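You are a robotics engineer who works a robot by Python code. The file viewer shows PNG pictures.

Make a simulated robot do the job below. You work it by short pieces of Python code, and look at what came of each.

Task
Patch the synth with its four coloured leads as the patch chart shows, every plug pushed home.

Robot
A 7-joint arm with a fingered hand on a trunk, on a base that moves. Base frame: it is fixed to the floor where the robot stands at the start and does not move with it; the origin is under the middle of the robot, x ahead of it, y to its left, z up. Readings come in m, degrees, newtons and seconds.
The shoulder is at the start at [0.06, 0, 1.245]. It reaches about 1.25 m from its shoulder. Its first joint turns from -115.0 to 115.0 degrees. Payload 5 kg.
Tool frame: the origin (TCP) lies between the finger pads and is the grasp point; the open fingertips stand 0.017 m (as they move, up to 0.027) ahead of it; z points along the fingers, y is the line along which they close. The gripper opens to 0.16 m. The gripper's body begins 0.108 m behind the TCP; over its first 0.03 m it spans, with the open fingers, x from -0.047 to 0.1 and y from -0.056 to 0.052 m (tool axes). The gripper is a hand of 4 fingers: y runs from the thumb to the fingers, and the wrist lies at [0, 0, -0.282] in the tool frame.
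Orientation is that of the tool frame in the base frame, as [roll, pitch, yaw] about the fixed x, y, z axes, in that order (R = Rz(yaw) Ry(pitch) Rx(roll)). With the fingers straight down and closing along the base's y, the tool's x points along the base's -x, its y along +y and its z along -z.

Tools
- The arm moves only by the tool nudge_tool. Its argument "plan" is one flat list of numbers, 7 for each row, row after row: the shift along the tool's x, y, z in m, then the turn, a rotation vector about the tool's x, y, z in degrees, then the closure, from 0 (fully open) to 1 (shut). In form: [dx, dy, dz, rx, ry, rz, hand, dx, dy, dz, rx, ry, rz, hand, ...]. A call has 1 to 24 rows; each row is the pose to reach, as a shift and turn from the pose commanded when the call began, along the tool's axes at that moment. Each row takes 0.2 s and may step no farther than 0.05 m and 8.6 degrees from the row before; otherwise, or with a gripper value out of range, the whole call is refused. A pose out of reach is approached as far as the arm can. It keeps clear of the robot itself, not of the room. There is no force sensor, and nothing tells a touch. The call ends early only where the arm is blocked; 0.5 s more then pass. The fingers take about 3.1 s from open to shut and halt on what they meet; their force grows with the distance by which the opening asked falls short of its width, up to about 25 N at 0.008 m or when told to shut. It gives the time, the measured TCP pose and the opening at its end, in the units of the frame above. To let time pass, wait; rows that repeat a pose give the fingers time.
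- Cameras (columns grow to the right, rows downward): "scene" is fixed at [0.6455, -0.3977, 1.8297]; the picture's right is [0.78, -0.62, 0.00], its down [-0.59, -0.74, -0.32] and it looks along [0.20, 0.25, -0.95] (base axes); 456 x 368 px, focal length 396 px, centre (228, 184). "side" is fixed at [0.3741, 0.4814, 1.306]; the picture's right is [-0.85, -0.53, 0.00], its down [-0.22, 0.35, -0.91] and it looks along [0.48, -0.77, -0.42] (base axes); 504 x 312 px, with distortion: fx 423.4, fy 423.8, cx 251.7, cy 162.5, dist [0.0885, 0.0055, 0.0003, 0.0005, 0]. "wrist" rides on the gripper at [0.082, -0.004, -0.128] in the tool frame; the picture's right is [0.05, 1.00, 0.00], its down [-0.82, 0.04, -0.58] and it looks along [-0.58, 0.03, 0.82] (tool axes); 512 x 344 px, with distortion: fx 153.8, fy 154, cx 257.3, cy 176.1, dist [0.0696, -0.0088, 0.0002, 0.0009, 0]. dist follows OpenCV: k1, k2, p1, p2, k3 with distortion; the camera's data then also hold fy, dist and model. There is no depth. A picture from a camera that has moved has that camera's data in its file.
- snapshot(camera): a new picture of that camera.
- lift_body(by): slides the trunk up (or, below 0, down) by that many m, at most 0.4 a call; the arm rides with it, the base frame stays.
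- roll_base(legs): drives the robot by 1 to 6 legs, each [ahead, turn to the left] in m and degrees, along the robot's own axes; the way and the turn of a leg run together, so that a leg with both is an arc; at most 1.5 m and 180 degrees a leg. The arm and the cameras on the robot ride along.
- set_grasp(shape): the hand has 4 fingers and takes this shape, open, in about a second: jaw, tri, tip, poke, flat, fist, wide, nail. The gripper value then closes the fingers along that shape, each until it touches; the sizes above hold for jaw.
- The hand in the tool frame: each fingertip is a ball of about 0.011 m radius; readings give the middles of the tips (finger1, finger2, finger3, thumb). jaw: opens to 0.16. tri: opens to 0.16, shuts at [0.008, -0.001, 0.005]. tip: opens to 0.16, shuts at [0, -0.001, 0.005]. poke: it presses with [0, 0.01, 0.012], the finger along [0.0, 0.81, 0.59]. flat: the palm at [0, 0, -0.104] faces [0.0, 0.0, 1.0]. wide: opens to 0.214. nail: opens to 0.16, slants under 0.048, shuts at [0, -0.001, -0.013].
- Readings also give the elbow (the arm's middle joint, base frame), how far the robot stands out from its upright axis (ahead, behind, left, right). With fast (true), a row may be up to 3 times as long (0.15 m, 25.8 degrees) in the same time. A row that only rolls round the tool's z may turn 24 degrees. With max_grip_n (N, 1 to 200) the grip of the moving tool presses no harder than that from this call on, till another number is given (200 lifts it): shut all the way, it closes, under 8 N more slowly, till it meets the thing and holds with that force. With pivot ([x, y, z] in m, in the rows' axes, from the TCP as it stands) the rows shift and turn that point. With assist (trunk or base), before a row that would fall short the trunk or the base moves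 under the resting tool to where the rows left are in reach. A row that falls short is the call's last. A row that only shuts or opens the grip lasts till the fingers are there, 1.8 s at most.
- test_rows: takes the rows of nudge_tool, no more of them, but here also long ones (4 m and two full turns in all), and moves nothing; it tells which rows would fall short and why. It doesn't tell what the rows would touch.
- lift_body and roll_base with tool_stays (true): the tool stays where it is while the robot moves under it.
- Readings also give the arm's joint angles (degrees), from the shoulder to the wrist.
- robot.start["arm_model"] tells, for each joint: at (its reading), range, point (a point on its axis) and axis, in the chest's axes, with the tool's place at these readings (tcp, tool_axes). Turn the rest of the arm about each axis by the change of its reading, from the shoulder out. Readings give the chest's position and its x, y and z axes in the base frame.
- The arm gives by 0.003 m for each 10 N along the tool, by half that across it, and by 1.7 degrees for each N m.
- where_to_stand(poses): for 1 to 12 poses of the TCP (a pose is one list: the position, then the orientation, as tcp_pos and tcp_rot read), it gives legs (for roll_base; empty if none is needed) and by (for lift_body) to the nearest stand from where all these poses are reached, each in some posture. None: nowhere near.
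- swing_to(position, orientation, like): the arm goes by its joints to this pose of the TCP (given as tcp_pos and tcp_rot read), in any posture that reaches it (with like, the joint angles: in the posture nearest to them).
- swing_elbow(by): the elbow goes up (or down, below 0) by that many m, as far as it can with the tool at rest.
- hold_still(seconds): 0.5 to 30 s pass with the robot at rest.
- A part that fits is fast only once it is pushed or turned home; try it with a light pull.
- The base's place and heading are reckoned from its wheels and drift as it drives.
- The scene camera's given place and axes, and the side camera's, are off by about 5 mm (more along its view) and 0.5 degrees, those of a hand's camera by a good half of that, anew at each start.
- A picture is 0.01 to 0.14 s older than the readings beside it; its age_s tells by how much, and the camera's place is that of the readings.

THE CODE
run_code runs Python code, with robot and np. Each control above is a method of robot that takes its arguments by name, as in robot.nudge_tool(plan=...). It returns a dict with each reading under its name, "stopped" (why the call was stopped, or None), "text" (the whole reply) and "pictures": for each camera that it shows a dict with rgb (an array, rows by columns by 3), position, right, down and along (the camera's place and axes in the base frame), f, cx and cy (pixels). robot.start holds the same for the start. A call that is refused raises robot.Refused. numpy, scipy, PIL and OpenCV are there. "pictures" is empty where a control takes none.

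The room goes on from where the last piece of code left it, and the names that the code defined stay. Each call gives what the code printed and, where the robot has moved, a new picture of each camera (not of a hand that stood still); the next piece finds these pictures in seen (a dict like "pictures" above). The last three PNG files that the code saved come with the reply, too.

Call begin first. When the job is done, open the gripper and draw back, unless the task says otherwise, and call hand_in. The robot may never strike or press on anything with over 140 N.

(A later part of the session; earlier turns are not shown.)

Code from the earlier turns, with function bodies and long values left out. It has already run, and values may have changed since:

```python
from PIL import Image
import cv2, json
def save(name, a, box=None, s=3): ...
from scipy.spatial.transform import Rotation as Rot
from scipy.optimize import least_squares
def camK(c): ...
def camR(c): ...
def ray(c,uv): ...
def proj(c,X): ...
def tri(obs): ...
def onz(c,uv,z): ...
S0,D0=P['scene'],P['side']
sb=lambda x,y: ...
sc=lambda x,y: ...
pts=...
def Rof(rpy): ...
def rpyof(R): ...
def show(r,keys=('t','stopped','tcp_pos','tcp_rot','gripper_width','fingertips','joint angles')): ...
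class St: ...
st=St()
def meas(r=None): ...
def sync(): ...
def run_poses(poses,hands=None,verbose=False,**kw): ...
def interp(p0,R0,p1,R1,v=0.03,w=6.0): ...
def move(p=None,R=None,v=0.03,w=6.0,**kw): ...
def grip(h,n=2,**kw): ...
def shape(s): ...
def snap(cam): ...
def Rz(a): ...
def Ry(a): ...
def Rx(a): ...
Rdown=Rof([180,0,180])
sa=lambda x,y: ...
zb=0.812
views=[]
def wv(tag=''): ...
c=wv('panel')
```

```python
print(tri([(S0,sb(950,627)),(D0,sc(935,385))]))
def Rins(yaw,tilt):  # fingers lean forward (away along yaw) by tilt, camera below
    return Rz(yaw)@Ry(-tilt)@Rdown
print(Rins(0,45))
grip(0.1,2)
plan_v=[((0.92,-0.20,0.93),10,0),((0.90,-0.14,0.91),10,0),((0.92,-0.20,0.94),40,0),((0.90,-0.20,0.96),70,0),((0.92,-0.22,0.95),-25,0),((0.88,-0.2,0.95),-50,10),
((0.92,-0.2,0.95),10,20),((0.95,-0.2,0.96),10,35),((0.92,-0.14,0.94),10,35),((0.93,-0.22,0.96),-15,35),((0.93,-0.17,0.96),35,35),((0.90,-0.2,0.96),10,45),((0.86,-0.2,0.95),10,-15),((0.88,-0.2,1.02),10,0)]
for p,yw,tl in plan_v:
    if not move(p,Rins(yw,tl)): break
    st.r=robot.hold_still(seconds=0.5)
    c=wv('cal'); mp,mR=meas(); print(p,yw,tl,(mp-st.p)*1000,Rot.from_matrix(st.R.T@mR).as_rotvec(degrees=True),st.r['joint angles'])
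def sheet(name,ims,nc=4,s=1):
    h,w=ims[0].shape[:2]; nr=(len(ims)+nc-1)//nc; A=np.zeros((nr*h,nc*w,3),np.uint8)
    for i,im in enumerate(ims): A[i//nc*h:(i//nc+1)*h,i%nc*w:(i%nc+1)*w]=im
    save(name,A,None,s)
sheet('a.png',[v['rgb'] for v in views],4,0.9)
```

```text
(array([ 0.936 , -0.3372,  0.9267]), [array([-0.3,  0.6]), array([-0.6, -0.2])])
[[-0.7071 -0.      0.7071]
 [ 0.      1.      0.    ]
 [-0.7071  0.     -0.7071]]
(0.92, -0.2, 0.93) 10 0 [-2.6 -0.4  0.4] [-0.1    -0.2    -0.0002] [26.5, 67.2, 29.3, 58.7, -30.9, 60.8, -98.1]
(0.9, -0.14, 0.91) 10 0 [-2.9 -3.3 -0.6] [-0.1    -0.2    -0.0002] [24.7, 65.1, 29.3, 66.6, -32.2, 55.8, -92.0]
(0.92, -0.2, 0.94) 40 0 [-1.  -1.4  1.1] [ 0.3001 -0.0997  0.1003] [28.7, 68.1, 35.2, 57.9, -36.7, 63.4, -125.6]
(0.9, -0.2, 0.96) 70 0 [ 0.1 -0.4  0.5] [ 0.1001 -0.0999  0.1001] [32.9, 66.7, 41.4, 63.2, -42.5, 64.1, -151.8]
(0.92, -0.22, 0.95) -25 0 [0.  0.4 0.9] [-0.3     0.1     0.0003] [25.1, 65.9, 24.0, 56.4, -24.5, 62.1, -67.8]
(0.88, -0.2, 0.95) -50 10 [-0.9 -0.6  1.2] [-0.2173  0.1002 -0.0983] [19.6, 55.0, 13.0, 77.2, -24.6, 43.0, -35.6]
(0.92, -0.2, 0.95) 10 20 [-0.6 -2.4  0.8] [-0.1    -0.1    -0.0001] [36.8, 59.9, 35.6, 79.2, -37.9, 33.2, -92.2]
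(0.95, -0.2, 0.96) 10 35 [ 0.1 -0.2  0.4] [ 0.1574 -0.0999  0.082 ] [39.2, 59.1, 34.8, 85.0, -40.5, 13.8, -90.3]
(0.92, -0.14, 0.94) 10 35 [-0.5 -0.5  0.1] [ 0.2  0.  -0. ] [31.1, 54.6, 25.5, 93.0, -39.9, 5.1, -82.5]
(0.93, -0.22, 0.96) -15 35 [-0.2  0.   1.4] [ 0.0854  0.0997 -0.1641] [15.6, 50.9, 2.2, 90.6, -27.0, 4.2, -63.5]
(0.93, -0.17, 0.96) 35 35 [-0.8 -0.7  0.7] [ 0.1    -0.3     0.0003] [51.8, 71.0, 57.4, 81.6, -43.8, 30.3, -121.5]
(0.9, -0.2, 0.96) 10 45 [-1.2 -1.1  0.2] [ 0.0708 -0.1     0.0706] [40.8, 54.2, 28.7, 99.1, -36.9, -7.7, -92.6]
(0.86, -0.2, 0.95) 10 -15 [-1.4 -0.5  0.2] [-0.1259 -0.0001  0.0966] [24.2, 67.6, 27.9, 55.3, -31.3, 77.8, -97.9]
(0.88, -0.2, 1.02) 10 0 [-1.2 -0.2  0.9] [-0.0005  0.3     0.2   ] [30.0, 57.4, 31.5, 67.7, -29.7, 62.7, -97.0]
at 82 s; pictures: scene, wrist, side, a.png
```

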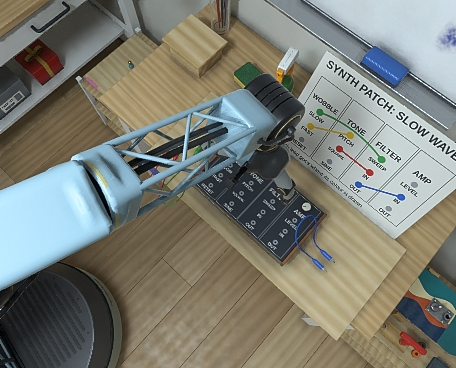

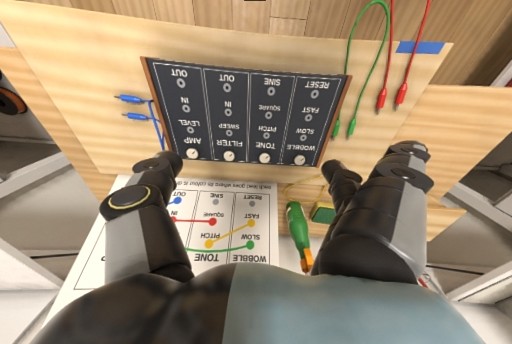

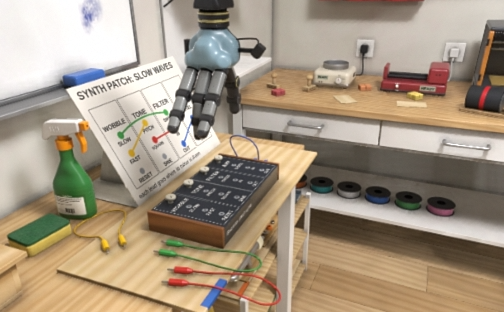

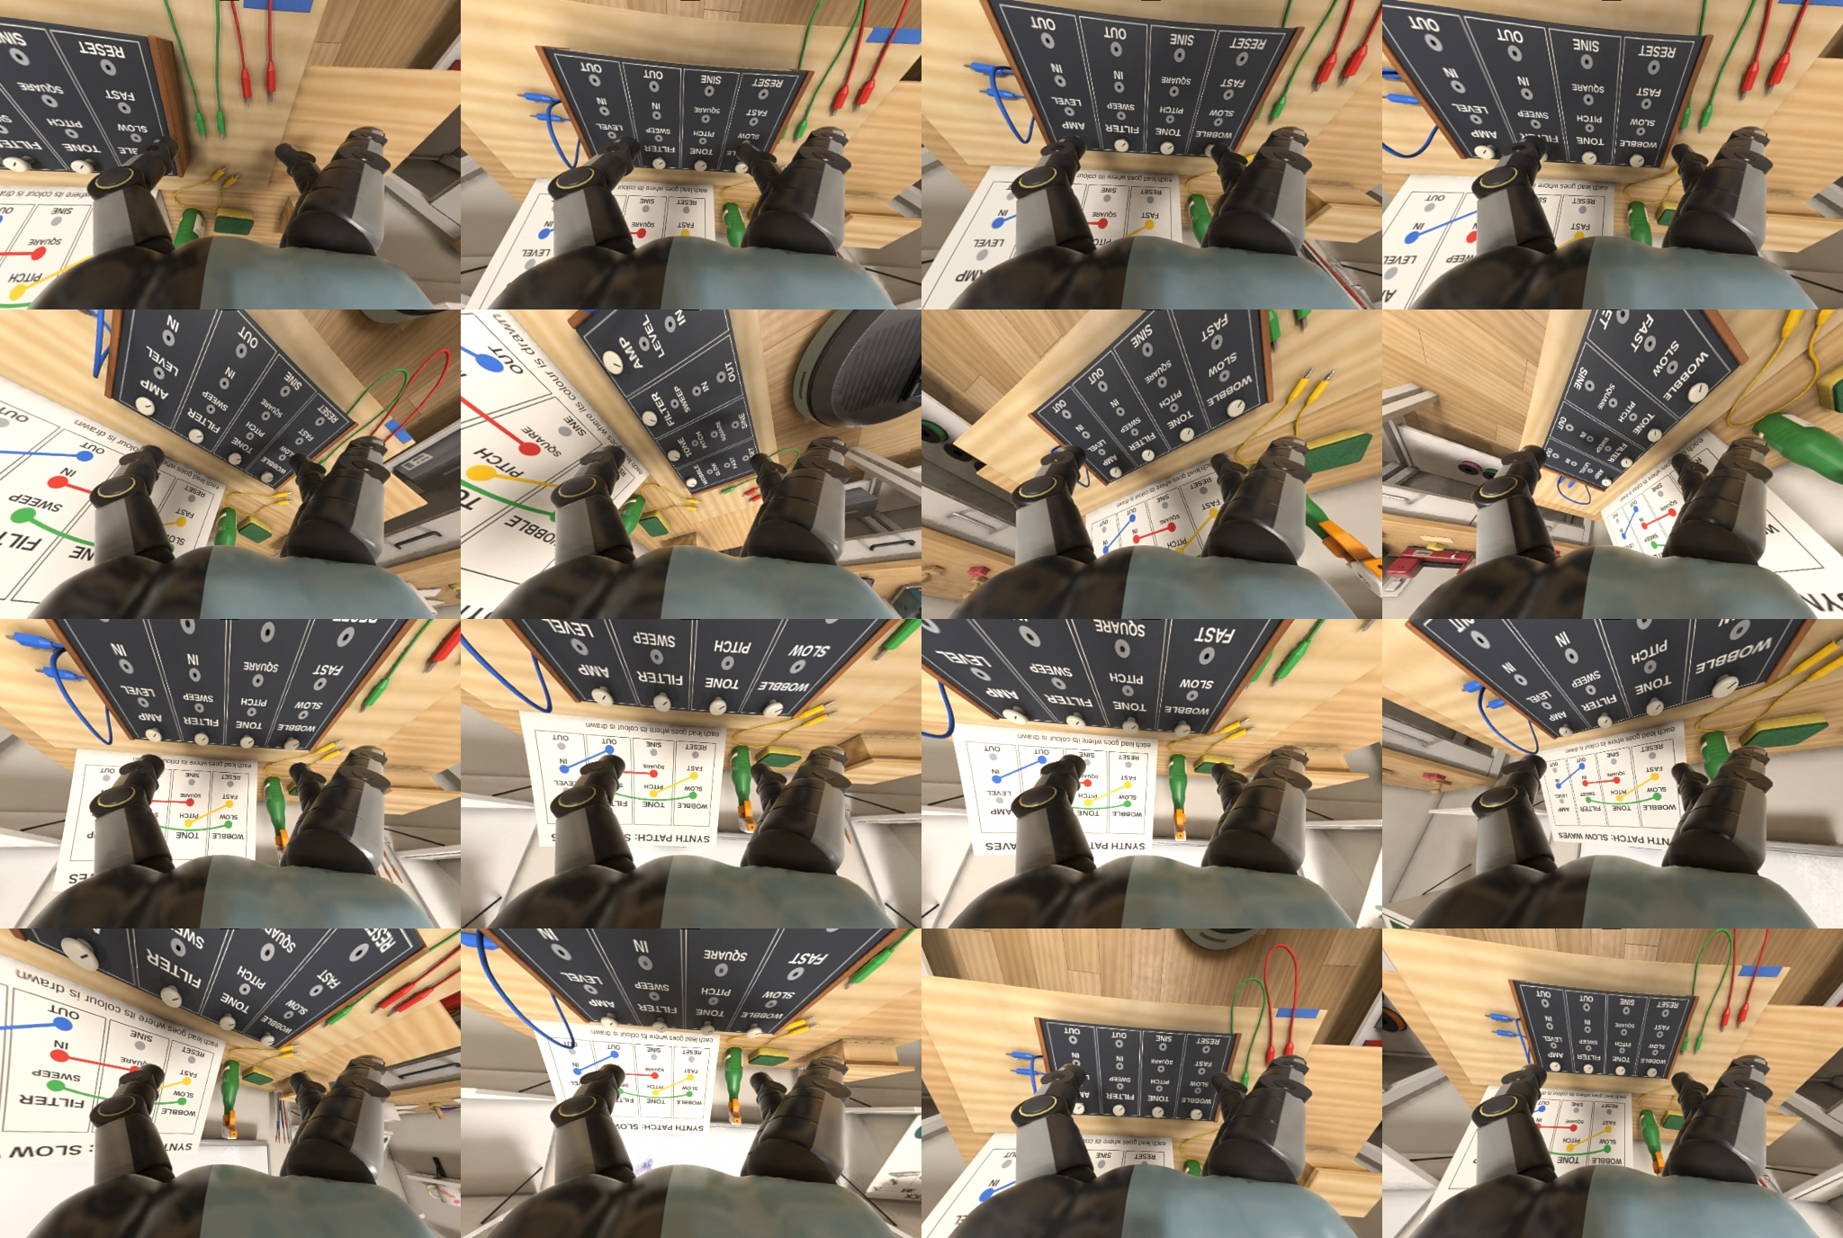

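```python
from scipy import ndimage as ndi
def grid(g):
    x0,y0,z0,a,dc,dr=g[:6]; a=np.radians(a)
    er=np.array([-np.cos(a),-np.sin(a),0]); ec=np.array([np.sin(a),-np.cos(a),0])
    return {(c,r):np.array([x0,y0,z0])+c*dc*ec+r*dr*er for c in range(4) for r in range(3)}
g0=[0.887,-0.0999,0.858,9,0.0733,0.0377]; J=grid(g0)
def ortho(c,C,half=0.016,res=0.00025,col=False,ex=(1,0,0),ey=(0,1,0)):
    n=int(round(half/res)); a=np.arange(-n,n+1)*res
    U,V=np.meshgrid(a,a); X=C+U.reshape(-1,1)*np.array(ex)+V.reshape(-1,1)*np.array(ey)
    uv=proj(c,X).reshape(2*n+1,2*n+1,2).astype(np.float32)
    img=c['rgb'] if col else c['rgb'].astype(np.float32).mean(2)
    return cv2.remap(img,uv[...,0],uv[...,1],cv2.INTER_CUBIC),uv
def ringT(res=0.00025,ro=0.0068,ri=0.0024,rm=0.0088,blur=0.0006):
    n=int(round(rm/res)); a=np.arange(-n,n+1)*res; U,V=np.meshgrid(a,a); r=np.hypot(U,V)
    T=((r<ro)&(r>ri)).astype(np.float32); return ndi.gaussian_filter(T,blur/res),(r<=rm).astype(np.float32)
TT,TM=ringT()
def findjack(c,C,half=0.016):
    Y=camR(c)@(C-c['position'])
    if Y[2]<0.03 or abs(Y[0]/Y[2])>1.7 or abs(Y[1]/Y[2])>1.2: return None
    u=proj(c,C); H,W=c['rgb'].shape[:2]
    if not(8<u[0]<W-8 and 8<u[1]<H-8): return None
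    o,uv=ortho(c,C,half); m=cv2.matchTemplate(o,TT,cv2.TM_CCOEFF_NORMED,mask=TM); m=np.nan_to_num(m,nan=-1,posinf=-1,neginf=-1)
    i,j=np.unravel_index(m.argmax(),m.shape)
    if i in(0,m.shape[0]-1) or j in(0,m.shape[1]-1): return None
    di=0.5*(m[i-1,j]-m[i+1,j])/(m[i-1,j]-2*m[i,j]+m[i+1,j]); dj=0.5*(m[i,j-1]-m[i,j+1])/(m[i,j-1]-2*m[i,j]+m[i,j+1])
    d=np.array([j+dj-(m.shape[1]-1)/2,i+di-(m.shape[0]-1)/2,0])*0.00025
    return proj(c,C+d),m[i,j],d
for vi,v in enumerate(views):
    out=[]
    for k in J:
        f=findjack(v,J[k])
        if f and f[1]>0.7: out.append((k,round(float(f[1]),2),np.round(f[2][:2]*1000,1).tolist()))
    print(vi,out)
    mp,mR=v['tcp']; print('   ',mR.T@(v['position']-mp), rpyof(mR.T@camR(v).T))
sheet('a.png',[ortho(views[3],J[k],col=True)[0] for k in J],6,1.5)
```

```text
0 [((0, 0), 0.9, [0.5, 0.2]), ((0, 1), 0.9, [1.8, 0.4]), ((0, 2), 0.89, [3.4, 0.7]), ((1, 0), 0.92, [0.2, 2.6]), ((1, 1), 0.93, [1.5, 2.8]), ((1, 2), 0.92, [2.9, 3.0])]
    [ 0.0801 -0.005  -0.1295] [-35.1205  -0.1112  87.0442]
1 [((1, 0), 0.92, [2.4, -7.0]), ((1, 1), 0.92, [3.6, -6.8]), ((1, 2), 0.93, [4.9, -6.6]), ((2, 0), 0.92, [2.3, -4.6]), ((2, 1), 0.93, [3.5, -4.5]), ((2, 2), 0.92, [4.6, -4.3]), ((3, 0), 0.94, [2.0, -2.6]), ((3, 1), 0.93, [3.3, -2.4]), ((3, 2), 0.93, [4.4, -2.2])]
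    [ 0.0802 -0.0044 -0.1271] [-35.2279  -0.0924  86.945 ]
2 [((1, 2), 0.89, [5.4, -6.9]), ((2, 0), 0.92, [2.0, -4.7]), ((2, 1), 0.91, [3.5, -4.4]), ((2, 2), 0.9, [4.9, -4.1]), ((3, 0), 0.92, [1.6, -2.1]), ((3, 1), 0.92, [3.1, -1.8]), ((3, 2), 0.91, [4.5, -1.6])]
    [ 0.0816 -0.0044 -0.1268] [-35.1738  -0.084   87.0323]
3 [((0, 0), 0.9, [1.4, -6.9]), ((0, 1), 0.92, [2.8, -6.7]), ((0, 2), 0.89, [4.5, -6.4]), ((1, 0), 0.9, [1.0, -4.2]), ((1, 1), 0.91, [2.5, -4.0]), ((1, 2), 0.9, [4.0, -3.6]), ((2, 0), 0.93, [0.5, -1.4]), ((2, 1), 0.91, [2.1, -1.1]), ((2, 2), 0.91, [3.5, -0.8]), ((3, 0), 0.92, [0.1, 1.4]), ((3, 1), 0.92, [1.6, 1.7]), ((3, 2), 0.91, [3.1, 2.0])]
    [ 0.0813 -0.0035 -0.1279] [-35.3677  -0.0274  87.0134]
4 [((0, 1), 0.94, [5.8, -6.9]), ((0, 2), 0.93, [7.0, -6.7]), ((1, 0), 0.94, [4.3, -5.3]), ((1, 1), 0.93, [5.4, -5.0]), ((1, 2), 0.92, [6.5, -4.7]), ((2, 0), 0.92, [3.8, -3.0]), ((2, 1), 0.92, [5.0, -2.8]), ((2, 2), 0.91, [6.1, -2.5]), ((3, 0), 0.92, [3.3, -0.8]), ((3, 1), 0.91, [4.5, -0.5])]
    [ 0.0817 -0.0046 -0.1276] [-35.2411   0.1859  87.1039]
5 [((0, 0), 0.93, [4.9, -5.1]), ((0, 1), 0.94, [5.7, -4.9]), ((0, 2), 0.93, [7.0, -4.7]), ((1, 0), 0.92, [4.4, -2.9]), ((1, 1), 0.92, [5.3, -2.8]), ((1, 2), 0.92, [6.6, -2.6]), ((2, 0), 0.94, [4.0, -0.9]), ((2, 1), 0.93, [5.1, -0.7]), ((2, 2), 0.92, [6.2, -0.4]), ((3, 0), 0.92, [3.5, 1.3]), ((3, 1), 0.91, [4.7, 1.5])]
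    [ 0.0817 -0.0033 -0.1269] [-35.1806  -0.0104  87.0401]
6 [((1, 1), 0.92, [1.1, -7.1]), ((1, 2), 0.92, [2.3, -6.9]), ((2, 0), 0.92, [-0.4, -5.2]), ((2, 1), 0.93, [0.7, -5.1]), ((2, 2), 0.93, [1.9, -4.9]), ((3, 0), 0.94, [-0.8, -3.3]), ((3, 1), 0.94, [0.4, -3.1]), ((3, 2), 0.94, [1.5, -2.9])]
    [ 0.0816 -0.0059 -0.1276] [-35.2675  -0.0749  86.9167]
7 [((1, 0), 0.95, [-2.2, -6.4]), ((1, 1), 0.94, [-1.2, -6.2]), ((1, 2), 0.93, [-0.1, -6.0]), ((2, 0), 0.91, [-2.5, -4.7]), ((2, 1), 0.93, [-1.6, -4.4]), ((2, 2), 0.95, [-0.6, -4.2]), ((3, 0), 0.92, [-3.0, -2.7]), ((3, 1), 0.92, [-2.0, -2.6]), ((3, 2), 0.94, [-1.0, -2.4])]
    [ 0.0793 -0.0045 -0.1282] [-35.1855  -0.0619  87.042 ]
8 [((1, 1), 0.92, [4.2, -7.1]), ((2, 0), 0.92, [2.6, -5.2]), ((2, 1), 0.91, [3.9, -4.8]), ((3, 0), 0.93, [2.3, -3.1]), ((3, 1), 0.92, [3.5, -2.8])]
    [ 0.081  -0.0033 -0.1269] [-35.1949  -0.0899  87.0017]
9 [((1, 0), 0.91, [4.3, -5.7]), ((2, 0), 0.9, [4.0, -3.7]), ((3, 0), 0.92, [3.7, -1.7])]
    [ 0.082  -0.0049 -0.1278] [-35.2825   0.0534  86.9942]
10 [((0, 0), 0.91, [2.2, -5.8]), ((0, 1), 0.9, [3.5, -5.4]), ((1, 0), 0.89, [1.8, -3.5]), ((1, 1), 0.89, [3.0, -3.2]), ((2, 0), 0.91, [1.3, -1.3]), ((2, 1), 0.9, [2.6, -1.0]), ((3, 0), 0.93, [0.8, 1.0])]
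    [ 0.0813 -0.0041 -0.128 ] [-35.2868   0.026   87.139 ]
11 [((2, 0), 0.93, [0.4, -5.6]), ((2, 1), 0.92, [1.6, -5.3]), ((3, 0), 0.94, [-0.1, -3.7]), ((3, 1), 0.93, [1.1, -3.4]), ((3, 2), 0.92, [2.2, -3.1])]
    [ 0.0823 -0.006  -0.1278] [-35.2059   0.0864  87.1505]
12 [((0, 0), 0.92, [5.8, -6.6]), ((0, 1), 0.93, [6.8, -6.3]), ((1, 0), 0.92, [5.4, -4.5]), ((1, 1), 0.91, [6.5, -4.3]), ((2, 0), 0.9, [5.0, -2.4])]
    [ 0.0813 -0.0052 -0.1274] [-35.2771   0.0679  87.0388]
13 [((1, 0), 0.87, [3.5, -5.6]), ((1, 1), 0.89, [4.6, -5.4]), ((2, 0), 0.9, [3.2, -3.7]), ((2, 1), 0.88, [4.3, -3.4]), ((3, 0), 0.93, [2.9, -1.6]), ((3, 1), 0.92, [4.0, -1.4])]
    [ 0.0803 -0.0037 -0.1259] [-35.2361   0.0201  87.0259]
14 [((1, 0), 0.92, [1.1, -6.0]), ((1, 1), 0.92, [2.1, -5.8]), ((1, 2), 0.93, [3.3, -5.7]), ((2, 0), 0.93, [0.7, -3.8]), ((2, 1), 0.94, [1.8, -3.7]), ((2, 2), 0.93, [3.0, -3.5]), ((3, 1), 0.75, [1.4, -1.5]), ((3, 2), 0.94, [2.7, -1.3])]
    [ 0.081  -0.0041 -0.1282] [-35.2497   0.0189  86.8554]
15 [((1, 0), 0.94, [1.4, -6.1]), ((1, 1), 0.95, [2.1, -6.0]), ((1, 2), 0.94, [2.9, -5.8]), ((2, 0), 0.93, [1.1, -4.6]), ((2, 1), 0.95, [2.0, -4.5]), ((2, 2), 0.95, [2.7, -4.4]), ((3, 0), 0.95, [0.9, -3.2]), ((3, 1), 0.94, [1.8, -3.1]), ((3, 2), 0.95, [2.6, -2.9])]
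    [ 0.0823 -0.0051 -0.1274] [-35.3491   0.034   86.8427]
at 82 s; pictures: a.png
```

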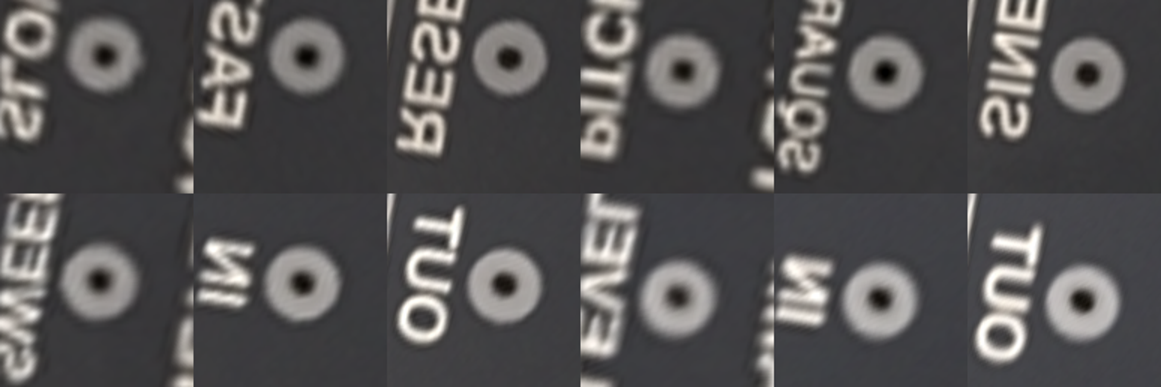

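```python
Tc0=np.array([0.082,-0.004,-0.128]); Rc0=np.mean([v['tcp'][1].T@camR(v).T for v in views],0); u,s_,vt=np.linalg.svd(Rc0); Rc0=u@vt  # columns: cam axes in tool
print(Rc0, np.mean([v['tcp'][1].T@(v['position']-v['tcp'][0]) for v in views],0))
WK={k:views[0][k] for k in('f','fy','cx','cy','dist')}
def mkcam(p,Rcw,base=WK,rgb=None):
    c=dict(base); c.update(position=p,right=Rcw[:,0],down=Rcw[:,1],along=Rcw[:,2])
    if rgb is not None: c['rgb']=rgb
    return c
def detect(v,cam=None,half=0.02,JJ=None,th=0.85):
    JJ=JJ or J; cam=cam or v; o={}
    for k in JJ:
        f=findjack(cam,JJ[k],half)
        if f and f[1]>th: o[k]=f[0]
    return o
for v in views: v['obs']=detect(v)
print([len(v['obs']) for v in views])
def toolpose(v,src):
    if src=='cmd': return v['cmd']
    if src=='tcp': return v['tcp']
    R=camR(v).T@Rc0.T; p=v['position']-R@Tc0
    if src=='cam': return p,R
    a=v['tcp']; return (p+a[0])/2, Rot.from_matrix([R,a[1]]).mean().as_matrix()
def BA(src,vs,sp=0.0007,sr=0.12):
    n=len(vs); TP=[toolpose(v,src) for v in vs]
    def unpack(x):
        g=x[:6]; Tc=Tc0+x[6:9]; Rc=Rc0@Rot.from_rotvec(x[9:12]).as_matrix(); return g,Tc,Rc
    def res(x):
        g,Tc,Rc=unpack(x); JJ=grid(g); out=[]
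        for i,v in enumerate(vs):
            d=x[12+6*i:18+6*i]; p=TP[i][0]+d[:3]; R=Rot.from_rotvec(d[3:]).as_matrix()@TP[i][1]
            c=mkcam(p+R@Tc,R@Rc); ks=list(v['obs'])
            out+=list(((proj(c,np.array([JJ[k] for k in ks]))-np.array([v['obs'][k] for k in ks]))/0.12).ravel())
            out+=list(d[:3]/sp)+list(d[3:]/np.radians(sr))
        out+=list(x[6:9]/0.004)+list(x[9:12]/np.radians(0.4))
        return np.array(out)
    s=least_squares(res,np.r_[g0,np.zeros(6+6*n)],x_scale='jac'); D=s.x[12:].reshape(-1,6)
    cov=np.linalg.inv(s.jac.T@s.jac)
    print(src,'cost',round(2*s.cost,1),len(s.fun),'g',s.x[:6],'dT',s.x[6:9]*1000,'dR',np.degrees(s.x[9:12]),'\n  rms dp',D[:,:3].std(0)*1000,'dr',np.degrees(D[:,3:].std(0)),'sd',np.sqrt(np.diag(cov))[[0,1,2,6,7,8]]*1000)
    return unpack(s.x),D
for src in('cmd','tcp','cam','avg'): out=BA(src,views)
```

```text
[[ 0.0521 -0.8156 -0.5762]
 [ 0.9986  0.0426  0.03  ]
 [ 0.0001 -0.577   0.8167]] [ 0.0812 -0.0045 -0.1276]
[6, 11, 12, 12, 11, 11, 11, 11, 9, 4, 7, 6, 6, 8, 10, 12]
cmd cost 77.1 396 g [ 0.8885 -0.0993  0.8519  9.1191  0.0743  0.0381] dT [ 3.9336  3.4952 -3.646 ] dR [-0.0622  0.1188 -0.0449] 
  rms dp [0.6665 0.4802 0.3685] dr [0.0629 0.0448 0.08  ] sd [0.3906 0.4849 0.713  0.4499 0.4832 0.6207]
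tcp cost 63.3 396 g [ 0.8881 -0.0998  0.8539  9.0088  0.0742  0.0381] dT [ 2.8735  4.0562 -4.8036] dR [-0.0066  0.0311 -0.0161] 
  rms dp [0.4119 0.6889 0.4026] dr [0.0505 0.0257 0.0433] sd [0.3904 0.485  0.7122 0.4497 0.4828 0.62  ]
cam cost 64.5 396 g [ 0.8879 -0.1009  0.8547  8.9781  0.0738  0.0379] dT [ 3.5588  3.9169 -4.9622] dR [-0.0071  0.0349  0.0222] 
  rms dp [0.6163 0.4543 0.4716] dr [0.0514 0.0381 0.0434] sd [0.39   0.4847 0.7119 0.4494 0.4822 0.6195]
avg cost 48.8 396 g [ 0.888  -0.1004  0.8543  8.9933  0.074   0.038 ] dT [ 3.215  3.987 -4.884] dR [-0.0069  0.0329  0.0031] 
  rms dp [0.3885 0.4732 0.3047] dr [0.0396 0.0284 0.0266] sd [0.3902 0.4848 0.712  0.4495 0.4825 0.6197]
at 82 s; pictures: none, as the robot has not moved
```

```python
(g,Tc,Rc),D=out
g[4]=0.074; g[5]=0.038; J=grid(g); ZP=g[2]; print(g,Tc)
def wcam(v,refine=True,verbose=False):
    """calibrated wrist camera for a view"""
    p,R=toolpose(v,'avg'); c=mkcam(p+R@Tc,R@Rc,rgb=v['rgb']); c['tool']=(p,R); c['n']=0
    if refine:
        obs=detect(v,c,0.014,th=0.84)
        for it in range(3):
            if len(obs)<1: break
            ks=list(obs); X=np.array([J[k] for k in ks]); U=np.array([obs[k] for k in ks])
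            def f(d):
                R2=Rot.from_rotvec(d[3:]).as_matrix()@R; cc=mkcam(p+d[:3]+R2@Tc,R2@Rc)
                return np.r_[((proj(cc,X)-U)/0.15).ravel(),d[:3]/0.0006,d[3:]/np.radians(0.08)]
            s=least_squares(f,np.zeros(6),x_scale=0.001); e=np.linalg.norm(s.fun[:-6].reshape(-1,2),axis=1)*0.15
            if e.max()>0.6: obs.pop(ks[e.argmax()]); continue
            d=s.x; R2=Rot.from_rotvec(d[3:]).as_matrix()@R; c=mkcam(p+d[:3]+R2@Tc,R2@Rc,rgb=v['rgb']); c['tool']=(p+d[:3],R2); c['n']=len(ks)
            if verbose: print('refine n',len(ks),'d',d[:3]*1000,np.degrees(d[3:]),'e',e.round(2))
            break
    return c
TT0=TT
def calfixed(c0,blur):
    global TT
    TT,_=ringT(blur=blur)
    obs=detect(c0,c0,0.02,th=0.6); TT=TT0
    ks=list(obs); X=np.array([J[k] for k in ks]); U=np.array([obs[k] for k in ks])
    base={k:c0[k] for k in('f','fy','cx','cy','dist') if k in c0}
    def mk(d): return mkcam(c0['position']+d[:3],Rot.from_rotvec(d[3:]).as_matrix()@camR(c0).T,base)
    s=least_squares(lambda d:np.r_[((proj(mk(d),X)-U)/0.1).ravel(),d[:3]/0.006,d[3:]/np.radians(0.5)],np.zeros(6),x_scale=0.001)
    print(len(ks),s.x[:3]*1000,np.degrees(s.x[3:]),(s.fun[:-6]*0.1).round(2)); return mk(s.x)
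SC=calfixed(S0,0.0015); DC=calfixed(D0,0.0015)
def fix(c,C): d=dict(C); d['rgb']=c['rgb']; return d
for k,(a,b) in pts.items():
    if k[0]!='j': print(k,*tri([(SC,sb(*a)),(DC,sc(*b))]))
```

```text
[ 0.888  -0.1004  0.8543  8.9933  0.074   0.038 ] [ 0.0852 -0.     -0.1329]
12 [-0.9124 -1.0653  7.1622] [-0.066   0.0385 -0.1011] [-0.    0.01  0.   -0.   -0.01 -0.01 -0.    0.02  0.01  0.   -0.02  0.    0.01 -0.   -0.02 -0.02 -0.02 -0.02  0.03  0.04  0.02 -0.01  0.01 -0.01]
12 [-4.1261  1.8336 -1.1917] [ 0.0822 -0.1644  0.026 ] [ 0.01 -0.02  0.04 -0.04  0.    0.08 -0.04 -0.01 -0.03 -0.01  0.05 -0.03  0.    0.02 -0.07 -0.   -0.01  0.03  0.04  0.01  0.01 -0.01  0.01 -0.03]
r1 [0.7861 0.0569 0.8161] [array([-0.1,  0.3]), array([-0.6, -0.2])]
r2 [0.7999 0.028  0.8155] [array([-0. ,  0.1]), array([-0.1, -0. ])]
g1 [0.857  0.0046 0.8157] [array([-0.1,  0.2]), array([-0.3, -0.1])]
g2 [ 0.8662 -0.0253  0.8167] [array([-0. ,  0.1]), array([-0.1, -0. ])]
y1 [0.9773 0.0464 0.8166] [array([ 0. , -0.1]), array([0.1, 0. ])]
y2 [0.9622 0.0181 0.8155] [array([-0. ,  0.1]), array([-0.1, -0.1])]
boardc [1.0016 0.1329 0.8077] [array([-0. ,  0.2]), array([-0.3, -0.1])]
k0 [ 0.93  -0.093  0.869] [array([-0. ,  0.1]), array([-0.1, -0. ])]
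syn_c1 [ 0.9467 -0.0421  0.8529] [array([ 0. , -0.1]), array([0.1, 0. ])]
syn_c2 [ 0.7786 -0.0687  0.8577] [array([-0.1,  0.2]), array([-0.3, -0.1])]
syn_c3 [ 0.9943 -0.3577  0.8559] [array([-0.1,  0.3]), array([-0.3, -0.1])]
syn_c4 [ 0.8257 -0.3832  0.8566] [array([ 0.4, -0.9]), array([0.9, 0.2])]
at 82 s; pictures: none, as the robot has not moved
```

```python
from PIL import ImageDraw
def topview(c,C,half,z=None,res=0.00025,gridstep=0.01):
    C=np.array(C,float)
    o,_=ortho(c,C,half,res,True,ex=(0,-1,0),ey=(-1,0,0)); im=Image.fromarray(o); d=ImageDraw.Draw(im,'RGBA'); n=int(round(half/res))
    if gridstep:
        for x in np.arange(np.ceil((C[0]-half)/gridstep),np.floor((C[0]+half)/gridstep)+1)*gridstep:
            v=n-(x-C[0])/res; d.line([(0,v),(2*n,v)],fill=(0,255,255,50)); d.text((1,v-10),'%.2f'%x,fill=(0,0,0,255))
        for y in np.arange(np.ceil((C[1]-half)/gridstep),np.floor((C[1]+half)/gridstep)+1)*gridstep:
            u=n-(y-C[1])/res; d.line([(u,0),(u,2*n)],fill=(0,255,255,50)); d.text((u+1,0),'%.2f'%y,fill=(0,0,0,255))
    return np.array(im)
W=[wcam(v) for v in views]
sheet('a.png',[topview(W[i],(0.795,0.042,0.8157),0.045,res=0.00015) for i in (0,3)]+[topview(W[i],(0.865,-0.008,0.8157),0.045,res=0.00015) for i in (0,10)],2)
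```

```text
at 82 s; pictures: a.png
```

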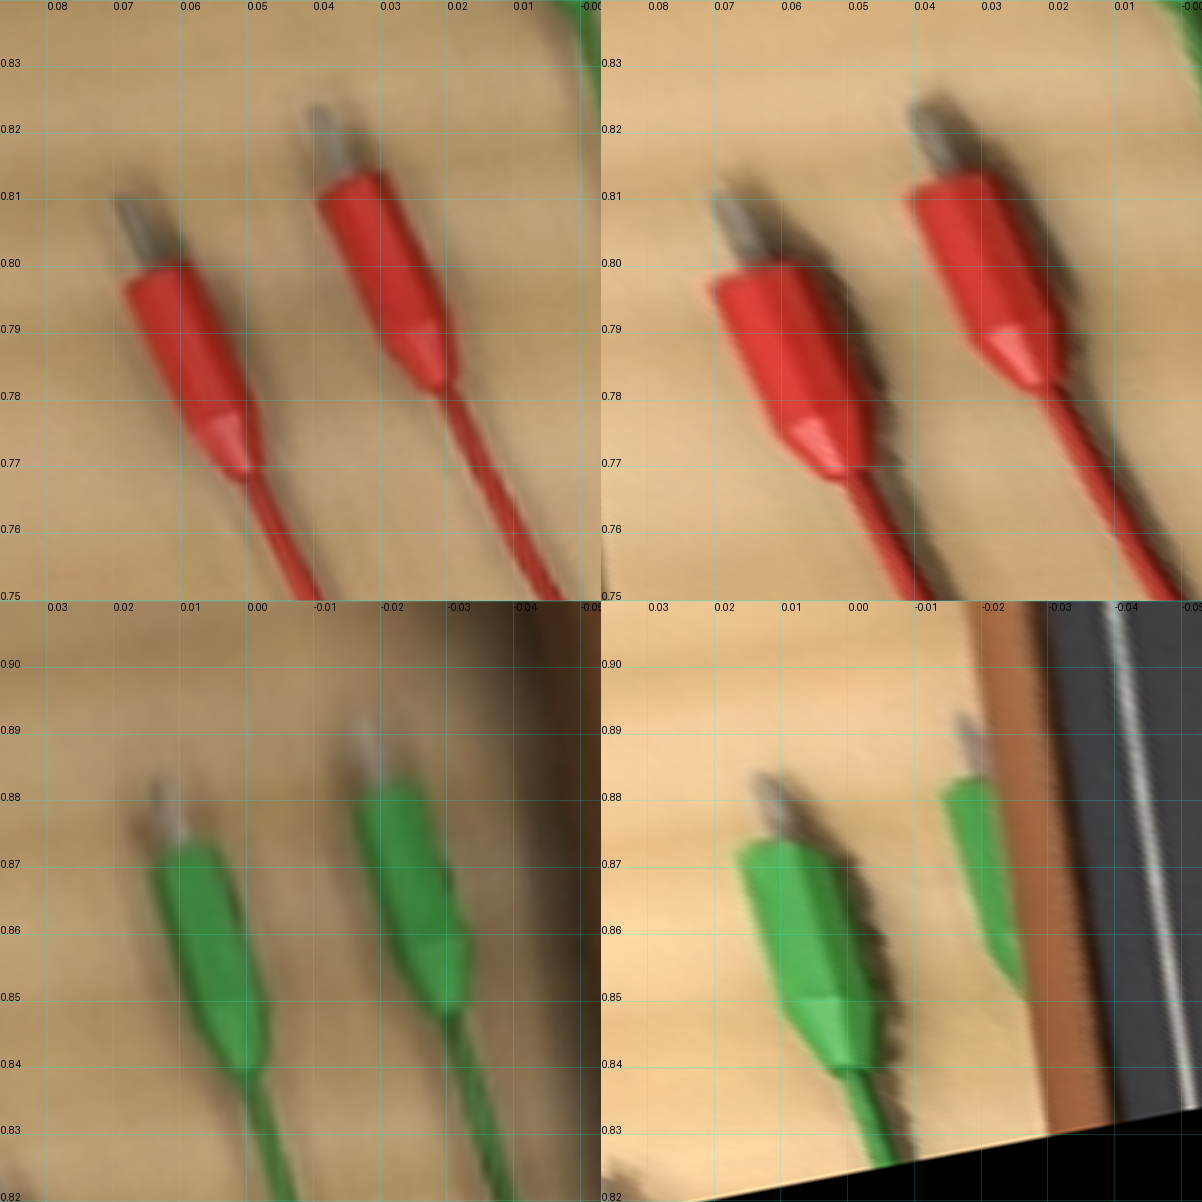

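```python
grip(0.88,2)
move([0.70,0.0,1.08],Rz(-20)@Rdown)
move([0.52,0.24,1.13],Rz(-58)@Ry(-20)@Rdown); st.r=robot.hold_still(seconds=0.5); show(st.r)
cA=fix(snap('side'),DC); pA,RA=meas()
def planeview(c,C,ex,ey,half,res,step=0.01):
    o,_=ortho(c,np.array(C,float),half,res,True,ex=ex,ey=ey); im=Image.fromarray(o); d=ImageDraw.Draw(im,'RGBA'); n=int(round(half/res))
    m=int(half/step)
    for k in range(-m,m+1):
        u=n+k*step/res; a=110 if k==0 else 45
        d.line([(u,0),(u,2*n)],fill=(0,255,255,a)); d.line([(0,u),(2*n,u)],fill=(0,255,255,a)); d.text((u+1,0),'%d'%round(k*step*1000),fill=(255,0,0,255)); d.text((0,u),'%d'%round(k*step*1000),fill=(255,0,0,255))
    return np.array(im)
save('a.png',planeview(cA,pA,RA[:,1],RA[:,2],0.15,0.00025),None,1)
for n in (3,6,10,15):
    grip(1.0,2,max_grip_n=n); print(n,st.r['gripper_width'],st.r['fingertips'])
grip(0.88,2)
move(None,Rz(-58-90)@Rdown); st.r=robot.hold_still(seconds=0.5); show(st.r)
cB=fix(snap('side'),DC); pB,RB=meas()
save('b.png',planeview(cB,pB-0.05*RB[:,2],RB[:,0],RB[:,2],0.12,0.00025),None,1)
```

```text
{'t': 90.8, 'stopped': None, 'tcp_pos': [0.5184, 0.2388, 1.1313], 'tcp_rot': [179.9, 20.0, 122.0], 'gripper_width': 0.0202, 'fingertips': [[0.029, 0.1247, -0.0145], [0.0001, 0.0202, 0.0063], [-0.0297, 0.1249, -0.0157], [0.0, -0.0213, 0.0043]], 'joint angles': [-22.2, 17.0, 18.3, 122.2, -33.7, 49.8, 31.8]}
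3 0.0 [[0.0305, 0.1178, -0.0082], [-0.0002, 0.0064, 0.0072], [-0.0301, 0.1166, -0.0087], [0.0002, -0.0111, 0.0043]]
6 0.0 [[0.0293, 0.0964, 0.0045], [-0.0002, 0.0064, 0.0072], [-0.0297, 0.0985, 0.0028], [0.0002, -0.0111, 0.0043]]
10 0.0 [[0.0299, 0.0945, 0.004], [-0.0001, 0.007, 0.0057], [-0.0301, 0.0951, 0.0048], [-0.0001, -0.0108, 0.0046]]
15 0.0 [[0.0299, 0.0945, 0.004], [-0.0006, 0.0064, 0.0061], [-0.0301, 0.0951, 0.0048], [-0.0001, -0.0108, 0.0046]]
{'t': 100.1, 'stopped': None, 'tcp_pos': [0.521, 0.2395, 1.13], 'tcp_rot': [-180.0, 0.0, 32.1], 'gripper_width': 0.0198, 'fingertips': [[0.0305, 0.1234, -0.0139], [-0.0004, 0.0198, 0.0061], [-0.0305, 0.125, -0.0145], [0.0001, -0.0224, 0.0043]], 'joint angles': [-19.5, 15.0, 9.1, 121.6, -3.2, 43.8, 88.4]}
at 100 s; pictures: scene, wrist, side, a.png, b.png
```

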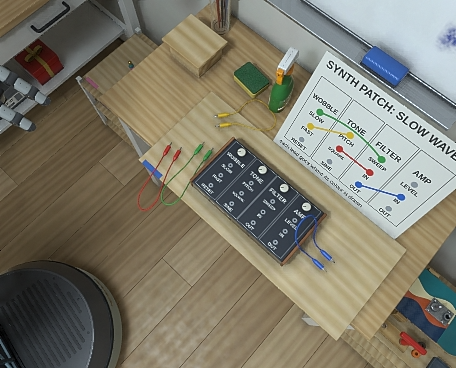

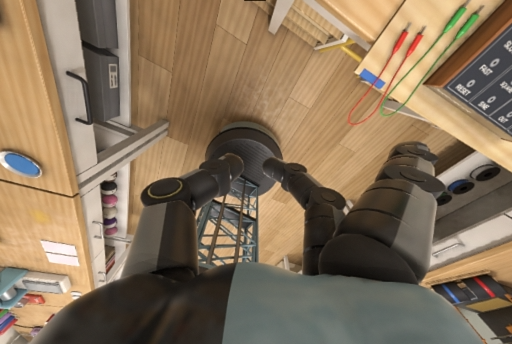

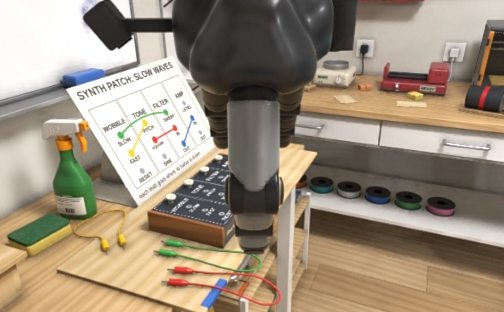

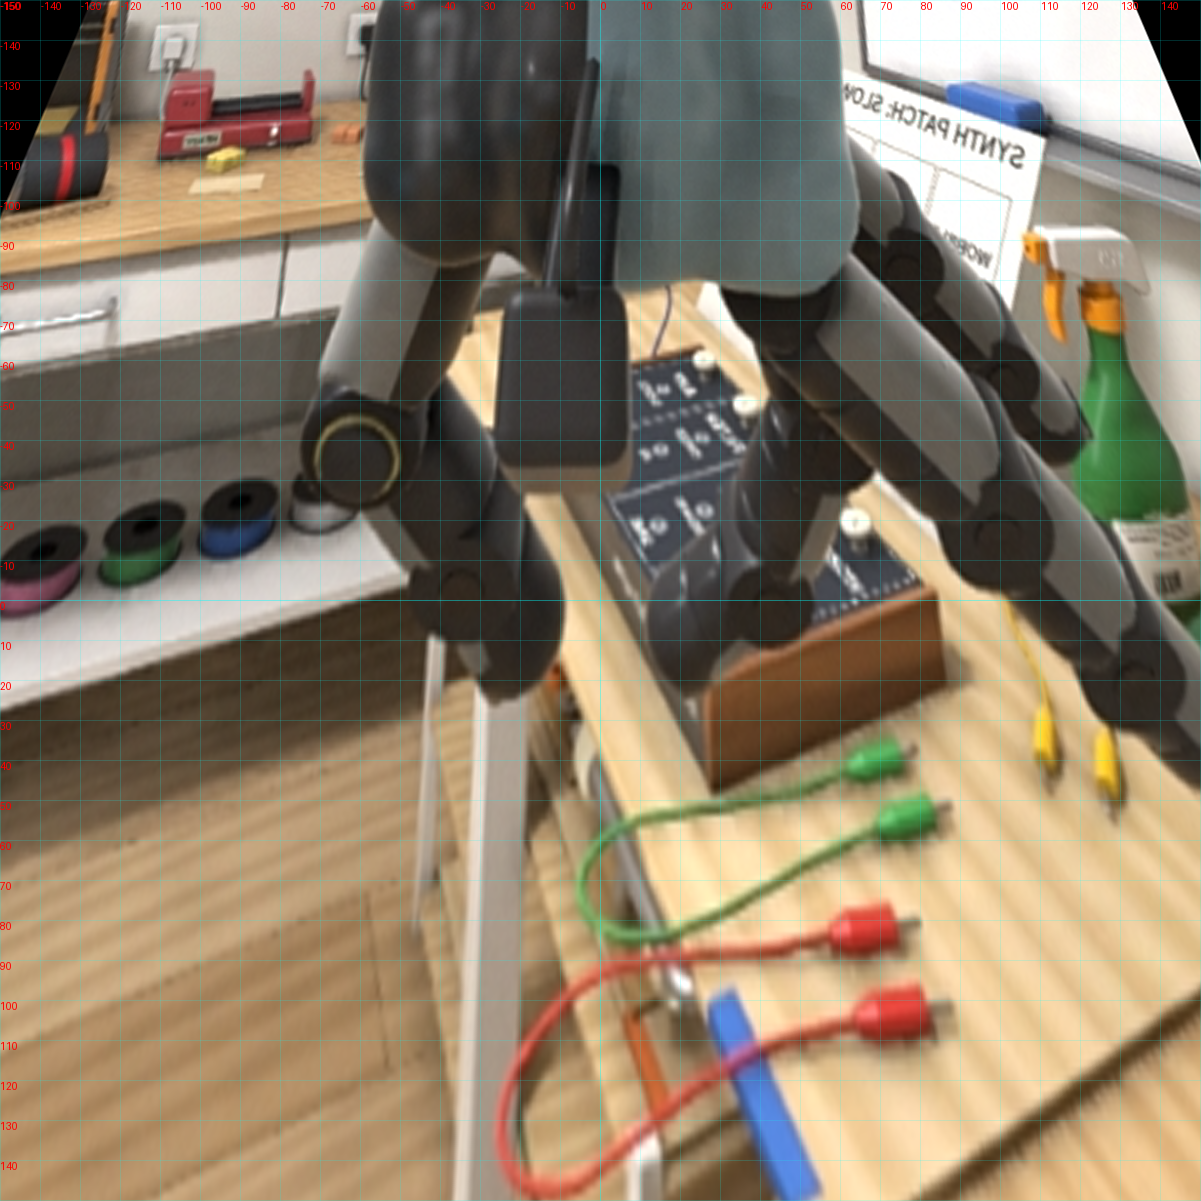

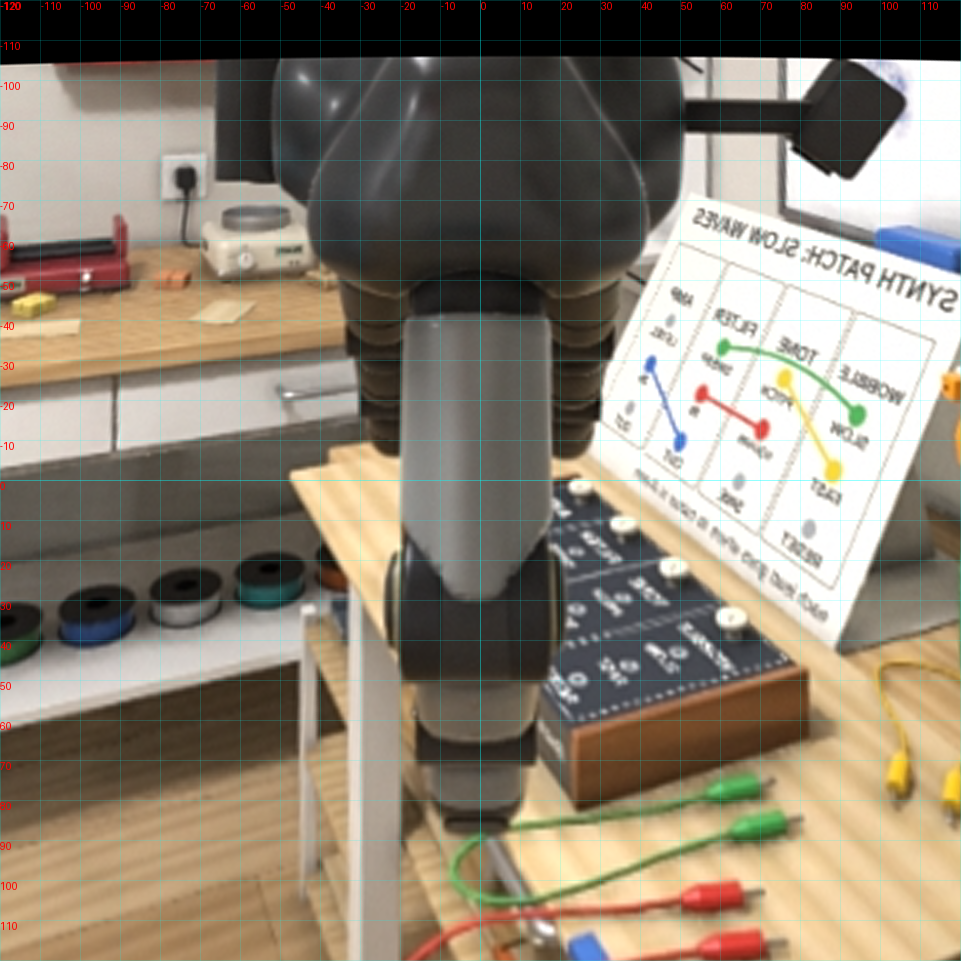

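```python
def toolcam(rgb=None): return mkcam(Tc,Rc,rgb=rgb)
def overlay(c,box,s,circles=(),lines=(),dots=()):
    im=Image.fromarray(c['rgb']).crop(box); im=im.resize((im.width*s,im.height*s),Image.BICUBIC); d=ImageDraw.Draw(im)
    f=lambda X:[tuple((u-np.array(box[:2])+0.5)*s) for u in np.atleast_2d(proj(c,X))]
    for C,r,col in circles:
        C=np.array(C,float); v=C-c['position']; v/=np.linalg.norm(v); a=np.cross(v,[0.3,0.5,0.8]); a/=np.linalg.norm(a); b=np.cross(v,a); t=np.linspace(0,2*np.pi,40)[:,None]
        d.line(f(C+r*(np.cos(t)*a+np.sin(t)*b)),fill=col)
    for L,col in lines: d.line(f(np.array(L)),fill=col)
    for X,col in dots:
        for u in f(np.array(X)): d.ellipse([u[0]-2,u[1]-2,u[0]+2,u[1]+2],fill=col)
    return np.array(im)
c=toolcam(snap('wrist')['rgb']); ft=st.r['fingertips']
move([0.58,0.15,1.10],Rz(-20)@Rdown)
ims=[]
for h in (0.88,0.93,0.96,0.98,0.995):
    grip(h,2,max_grip_n=200); st.r=robot.hold_still(seconds=1.5); print(h,st.r['gripper_width'],st.r['fingertips'])
    if h in(0.88,0.96):
        c=toolcam(snap('wrist')['rgb']); ims.append(overlay(c,(200,130,320,200),8,[(f,0.011,(0,255,0)) for f in st.r['fingertips']]))
sheet('a.png',ims,1)
grip(0.88,2)
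```

```text
0.88 0.0198 [[0.0305, 0.1234, -0.0139], [-0.0004, 0.0198, 0.0061], [-0.0305, 0.125, -0.0145], [0.0001, -0.0224, 0.0043]]
0.93 0.011 [[0.0293, 0.1221, -0.0121], [-0.0002, 0.0156, 0.0051], [-0.0305, 0.125, -0.0145], [-0.0006, -0.0181, 0.0039]]
0.96 0.005 [[0.0301, 0.1252, -0.0148], [-0.0001, 0.0127, 0.0059], [-0.0305, 0.125, -0.0145], [-0.0003, -0.0147, 0.004]]
0.98 0.0036 [[0.0301, 0.1252, -0.0148], [-0.0001, 0.0127, 0.0059], [-0.0305, 0.125, -0.0145], [0.0008, -0.0143, 0.0044]]
0.995 0.0 [[0.03, 0.097, 0.0033], [0.0002, 0.0078, 0.0058], [-0.0298, 0.0961, 0.0047], [0.001, -0.0086, 0.0034]]
at 118 s; pictures: scene, wrist, side, a.png
```

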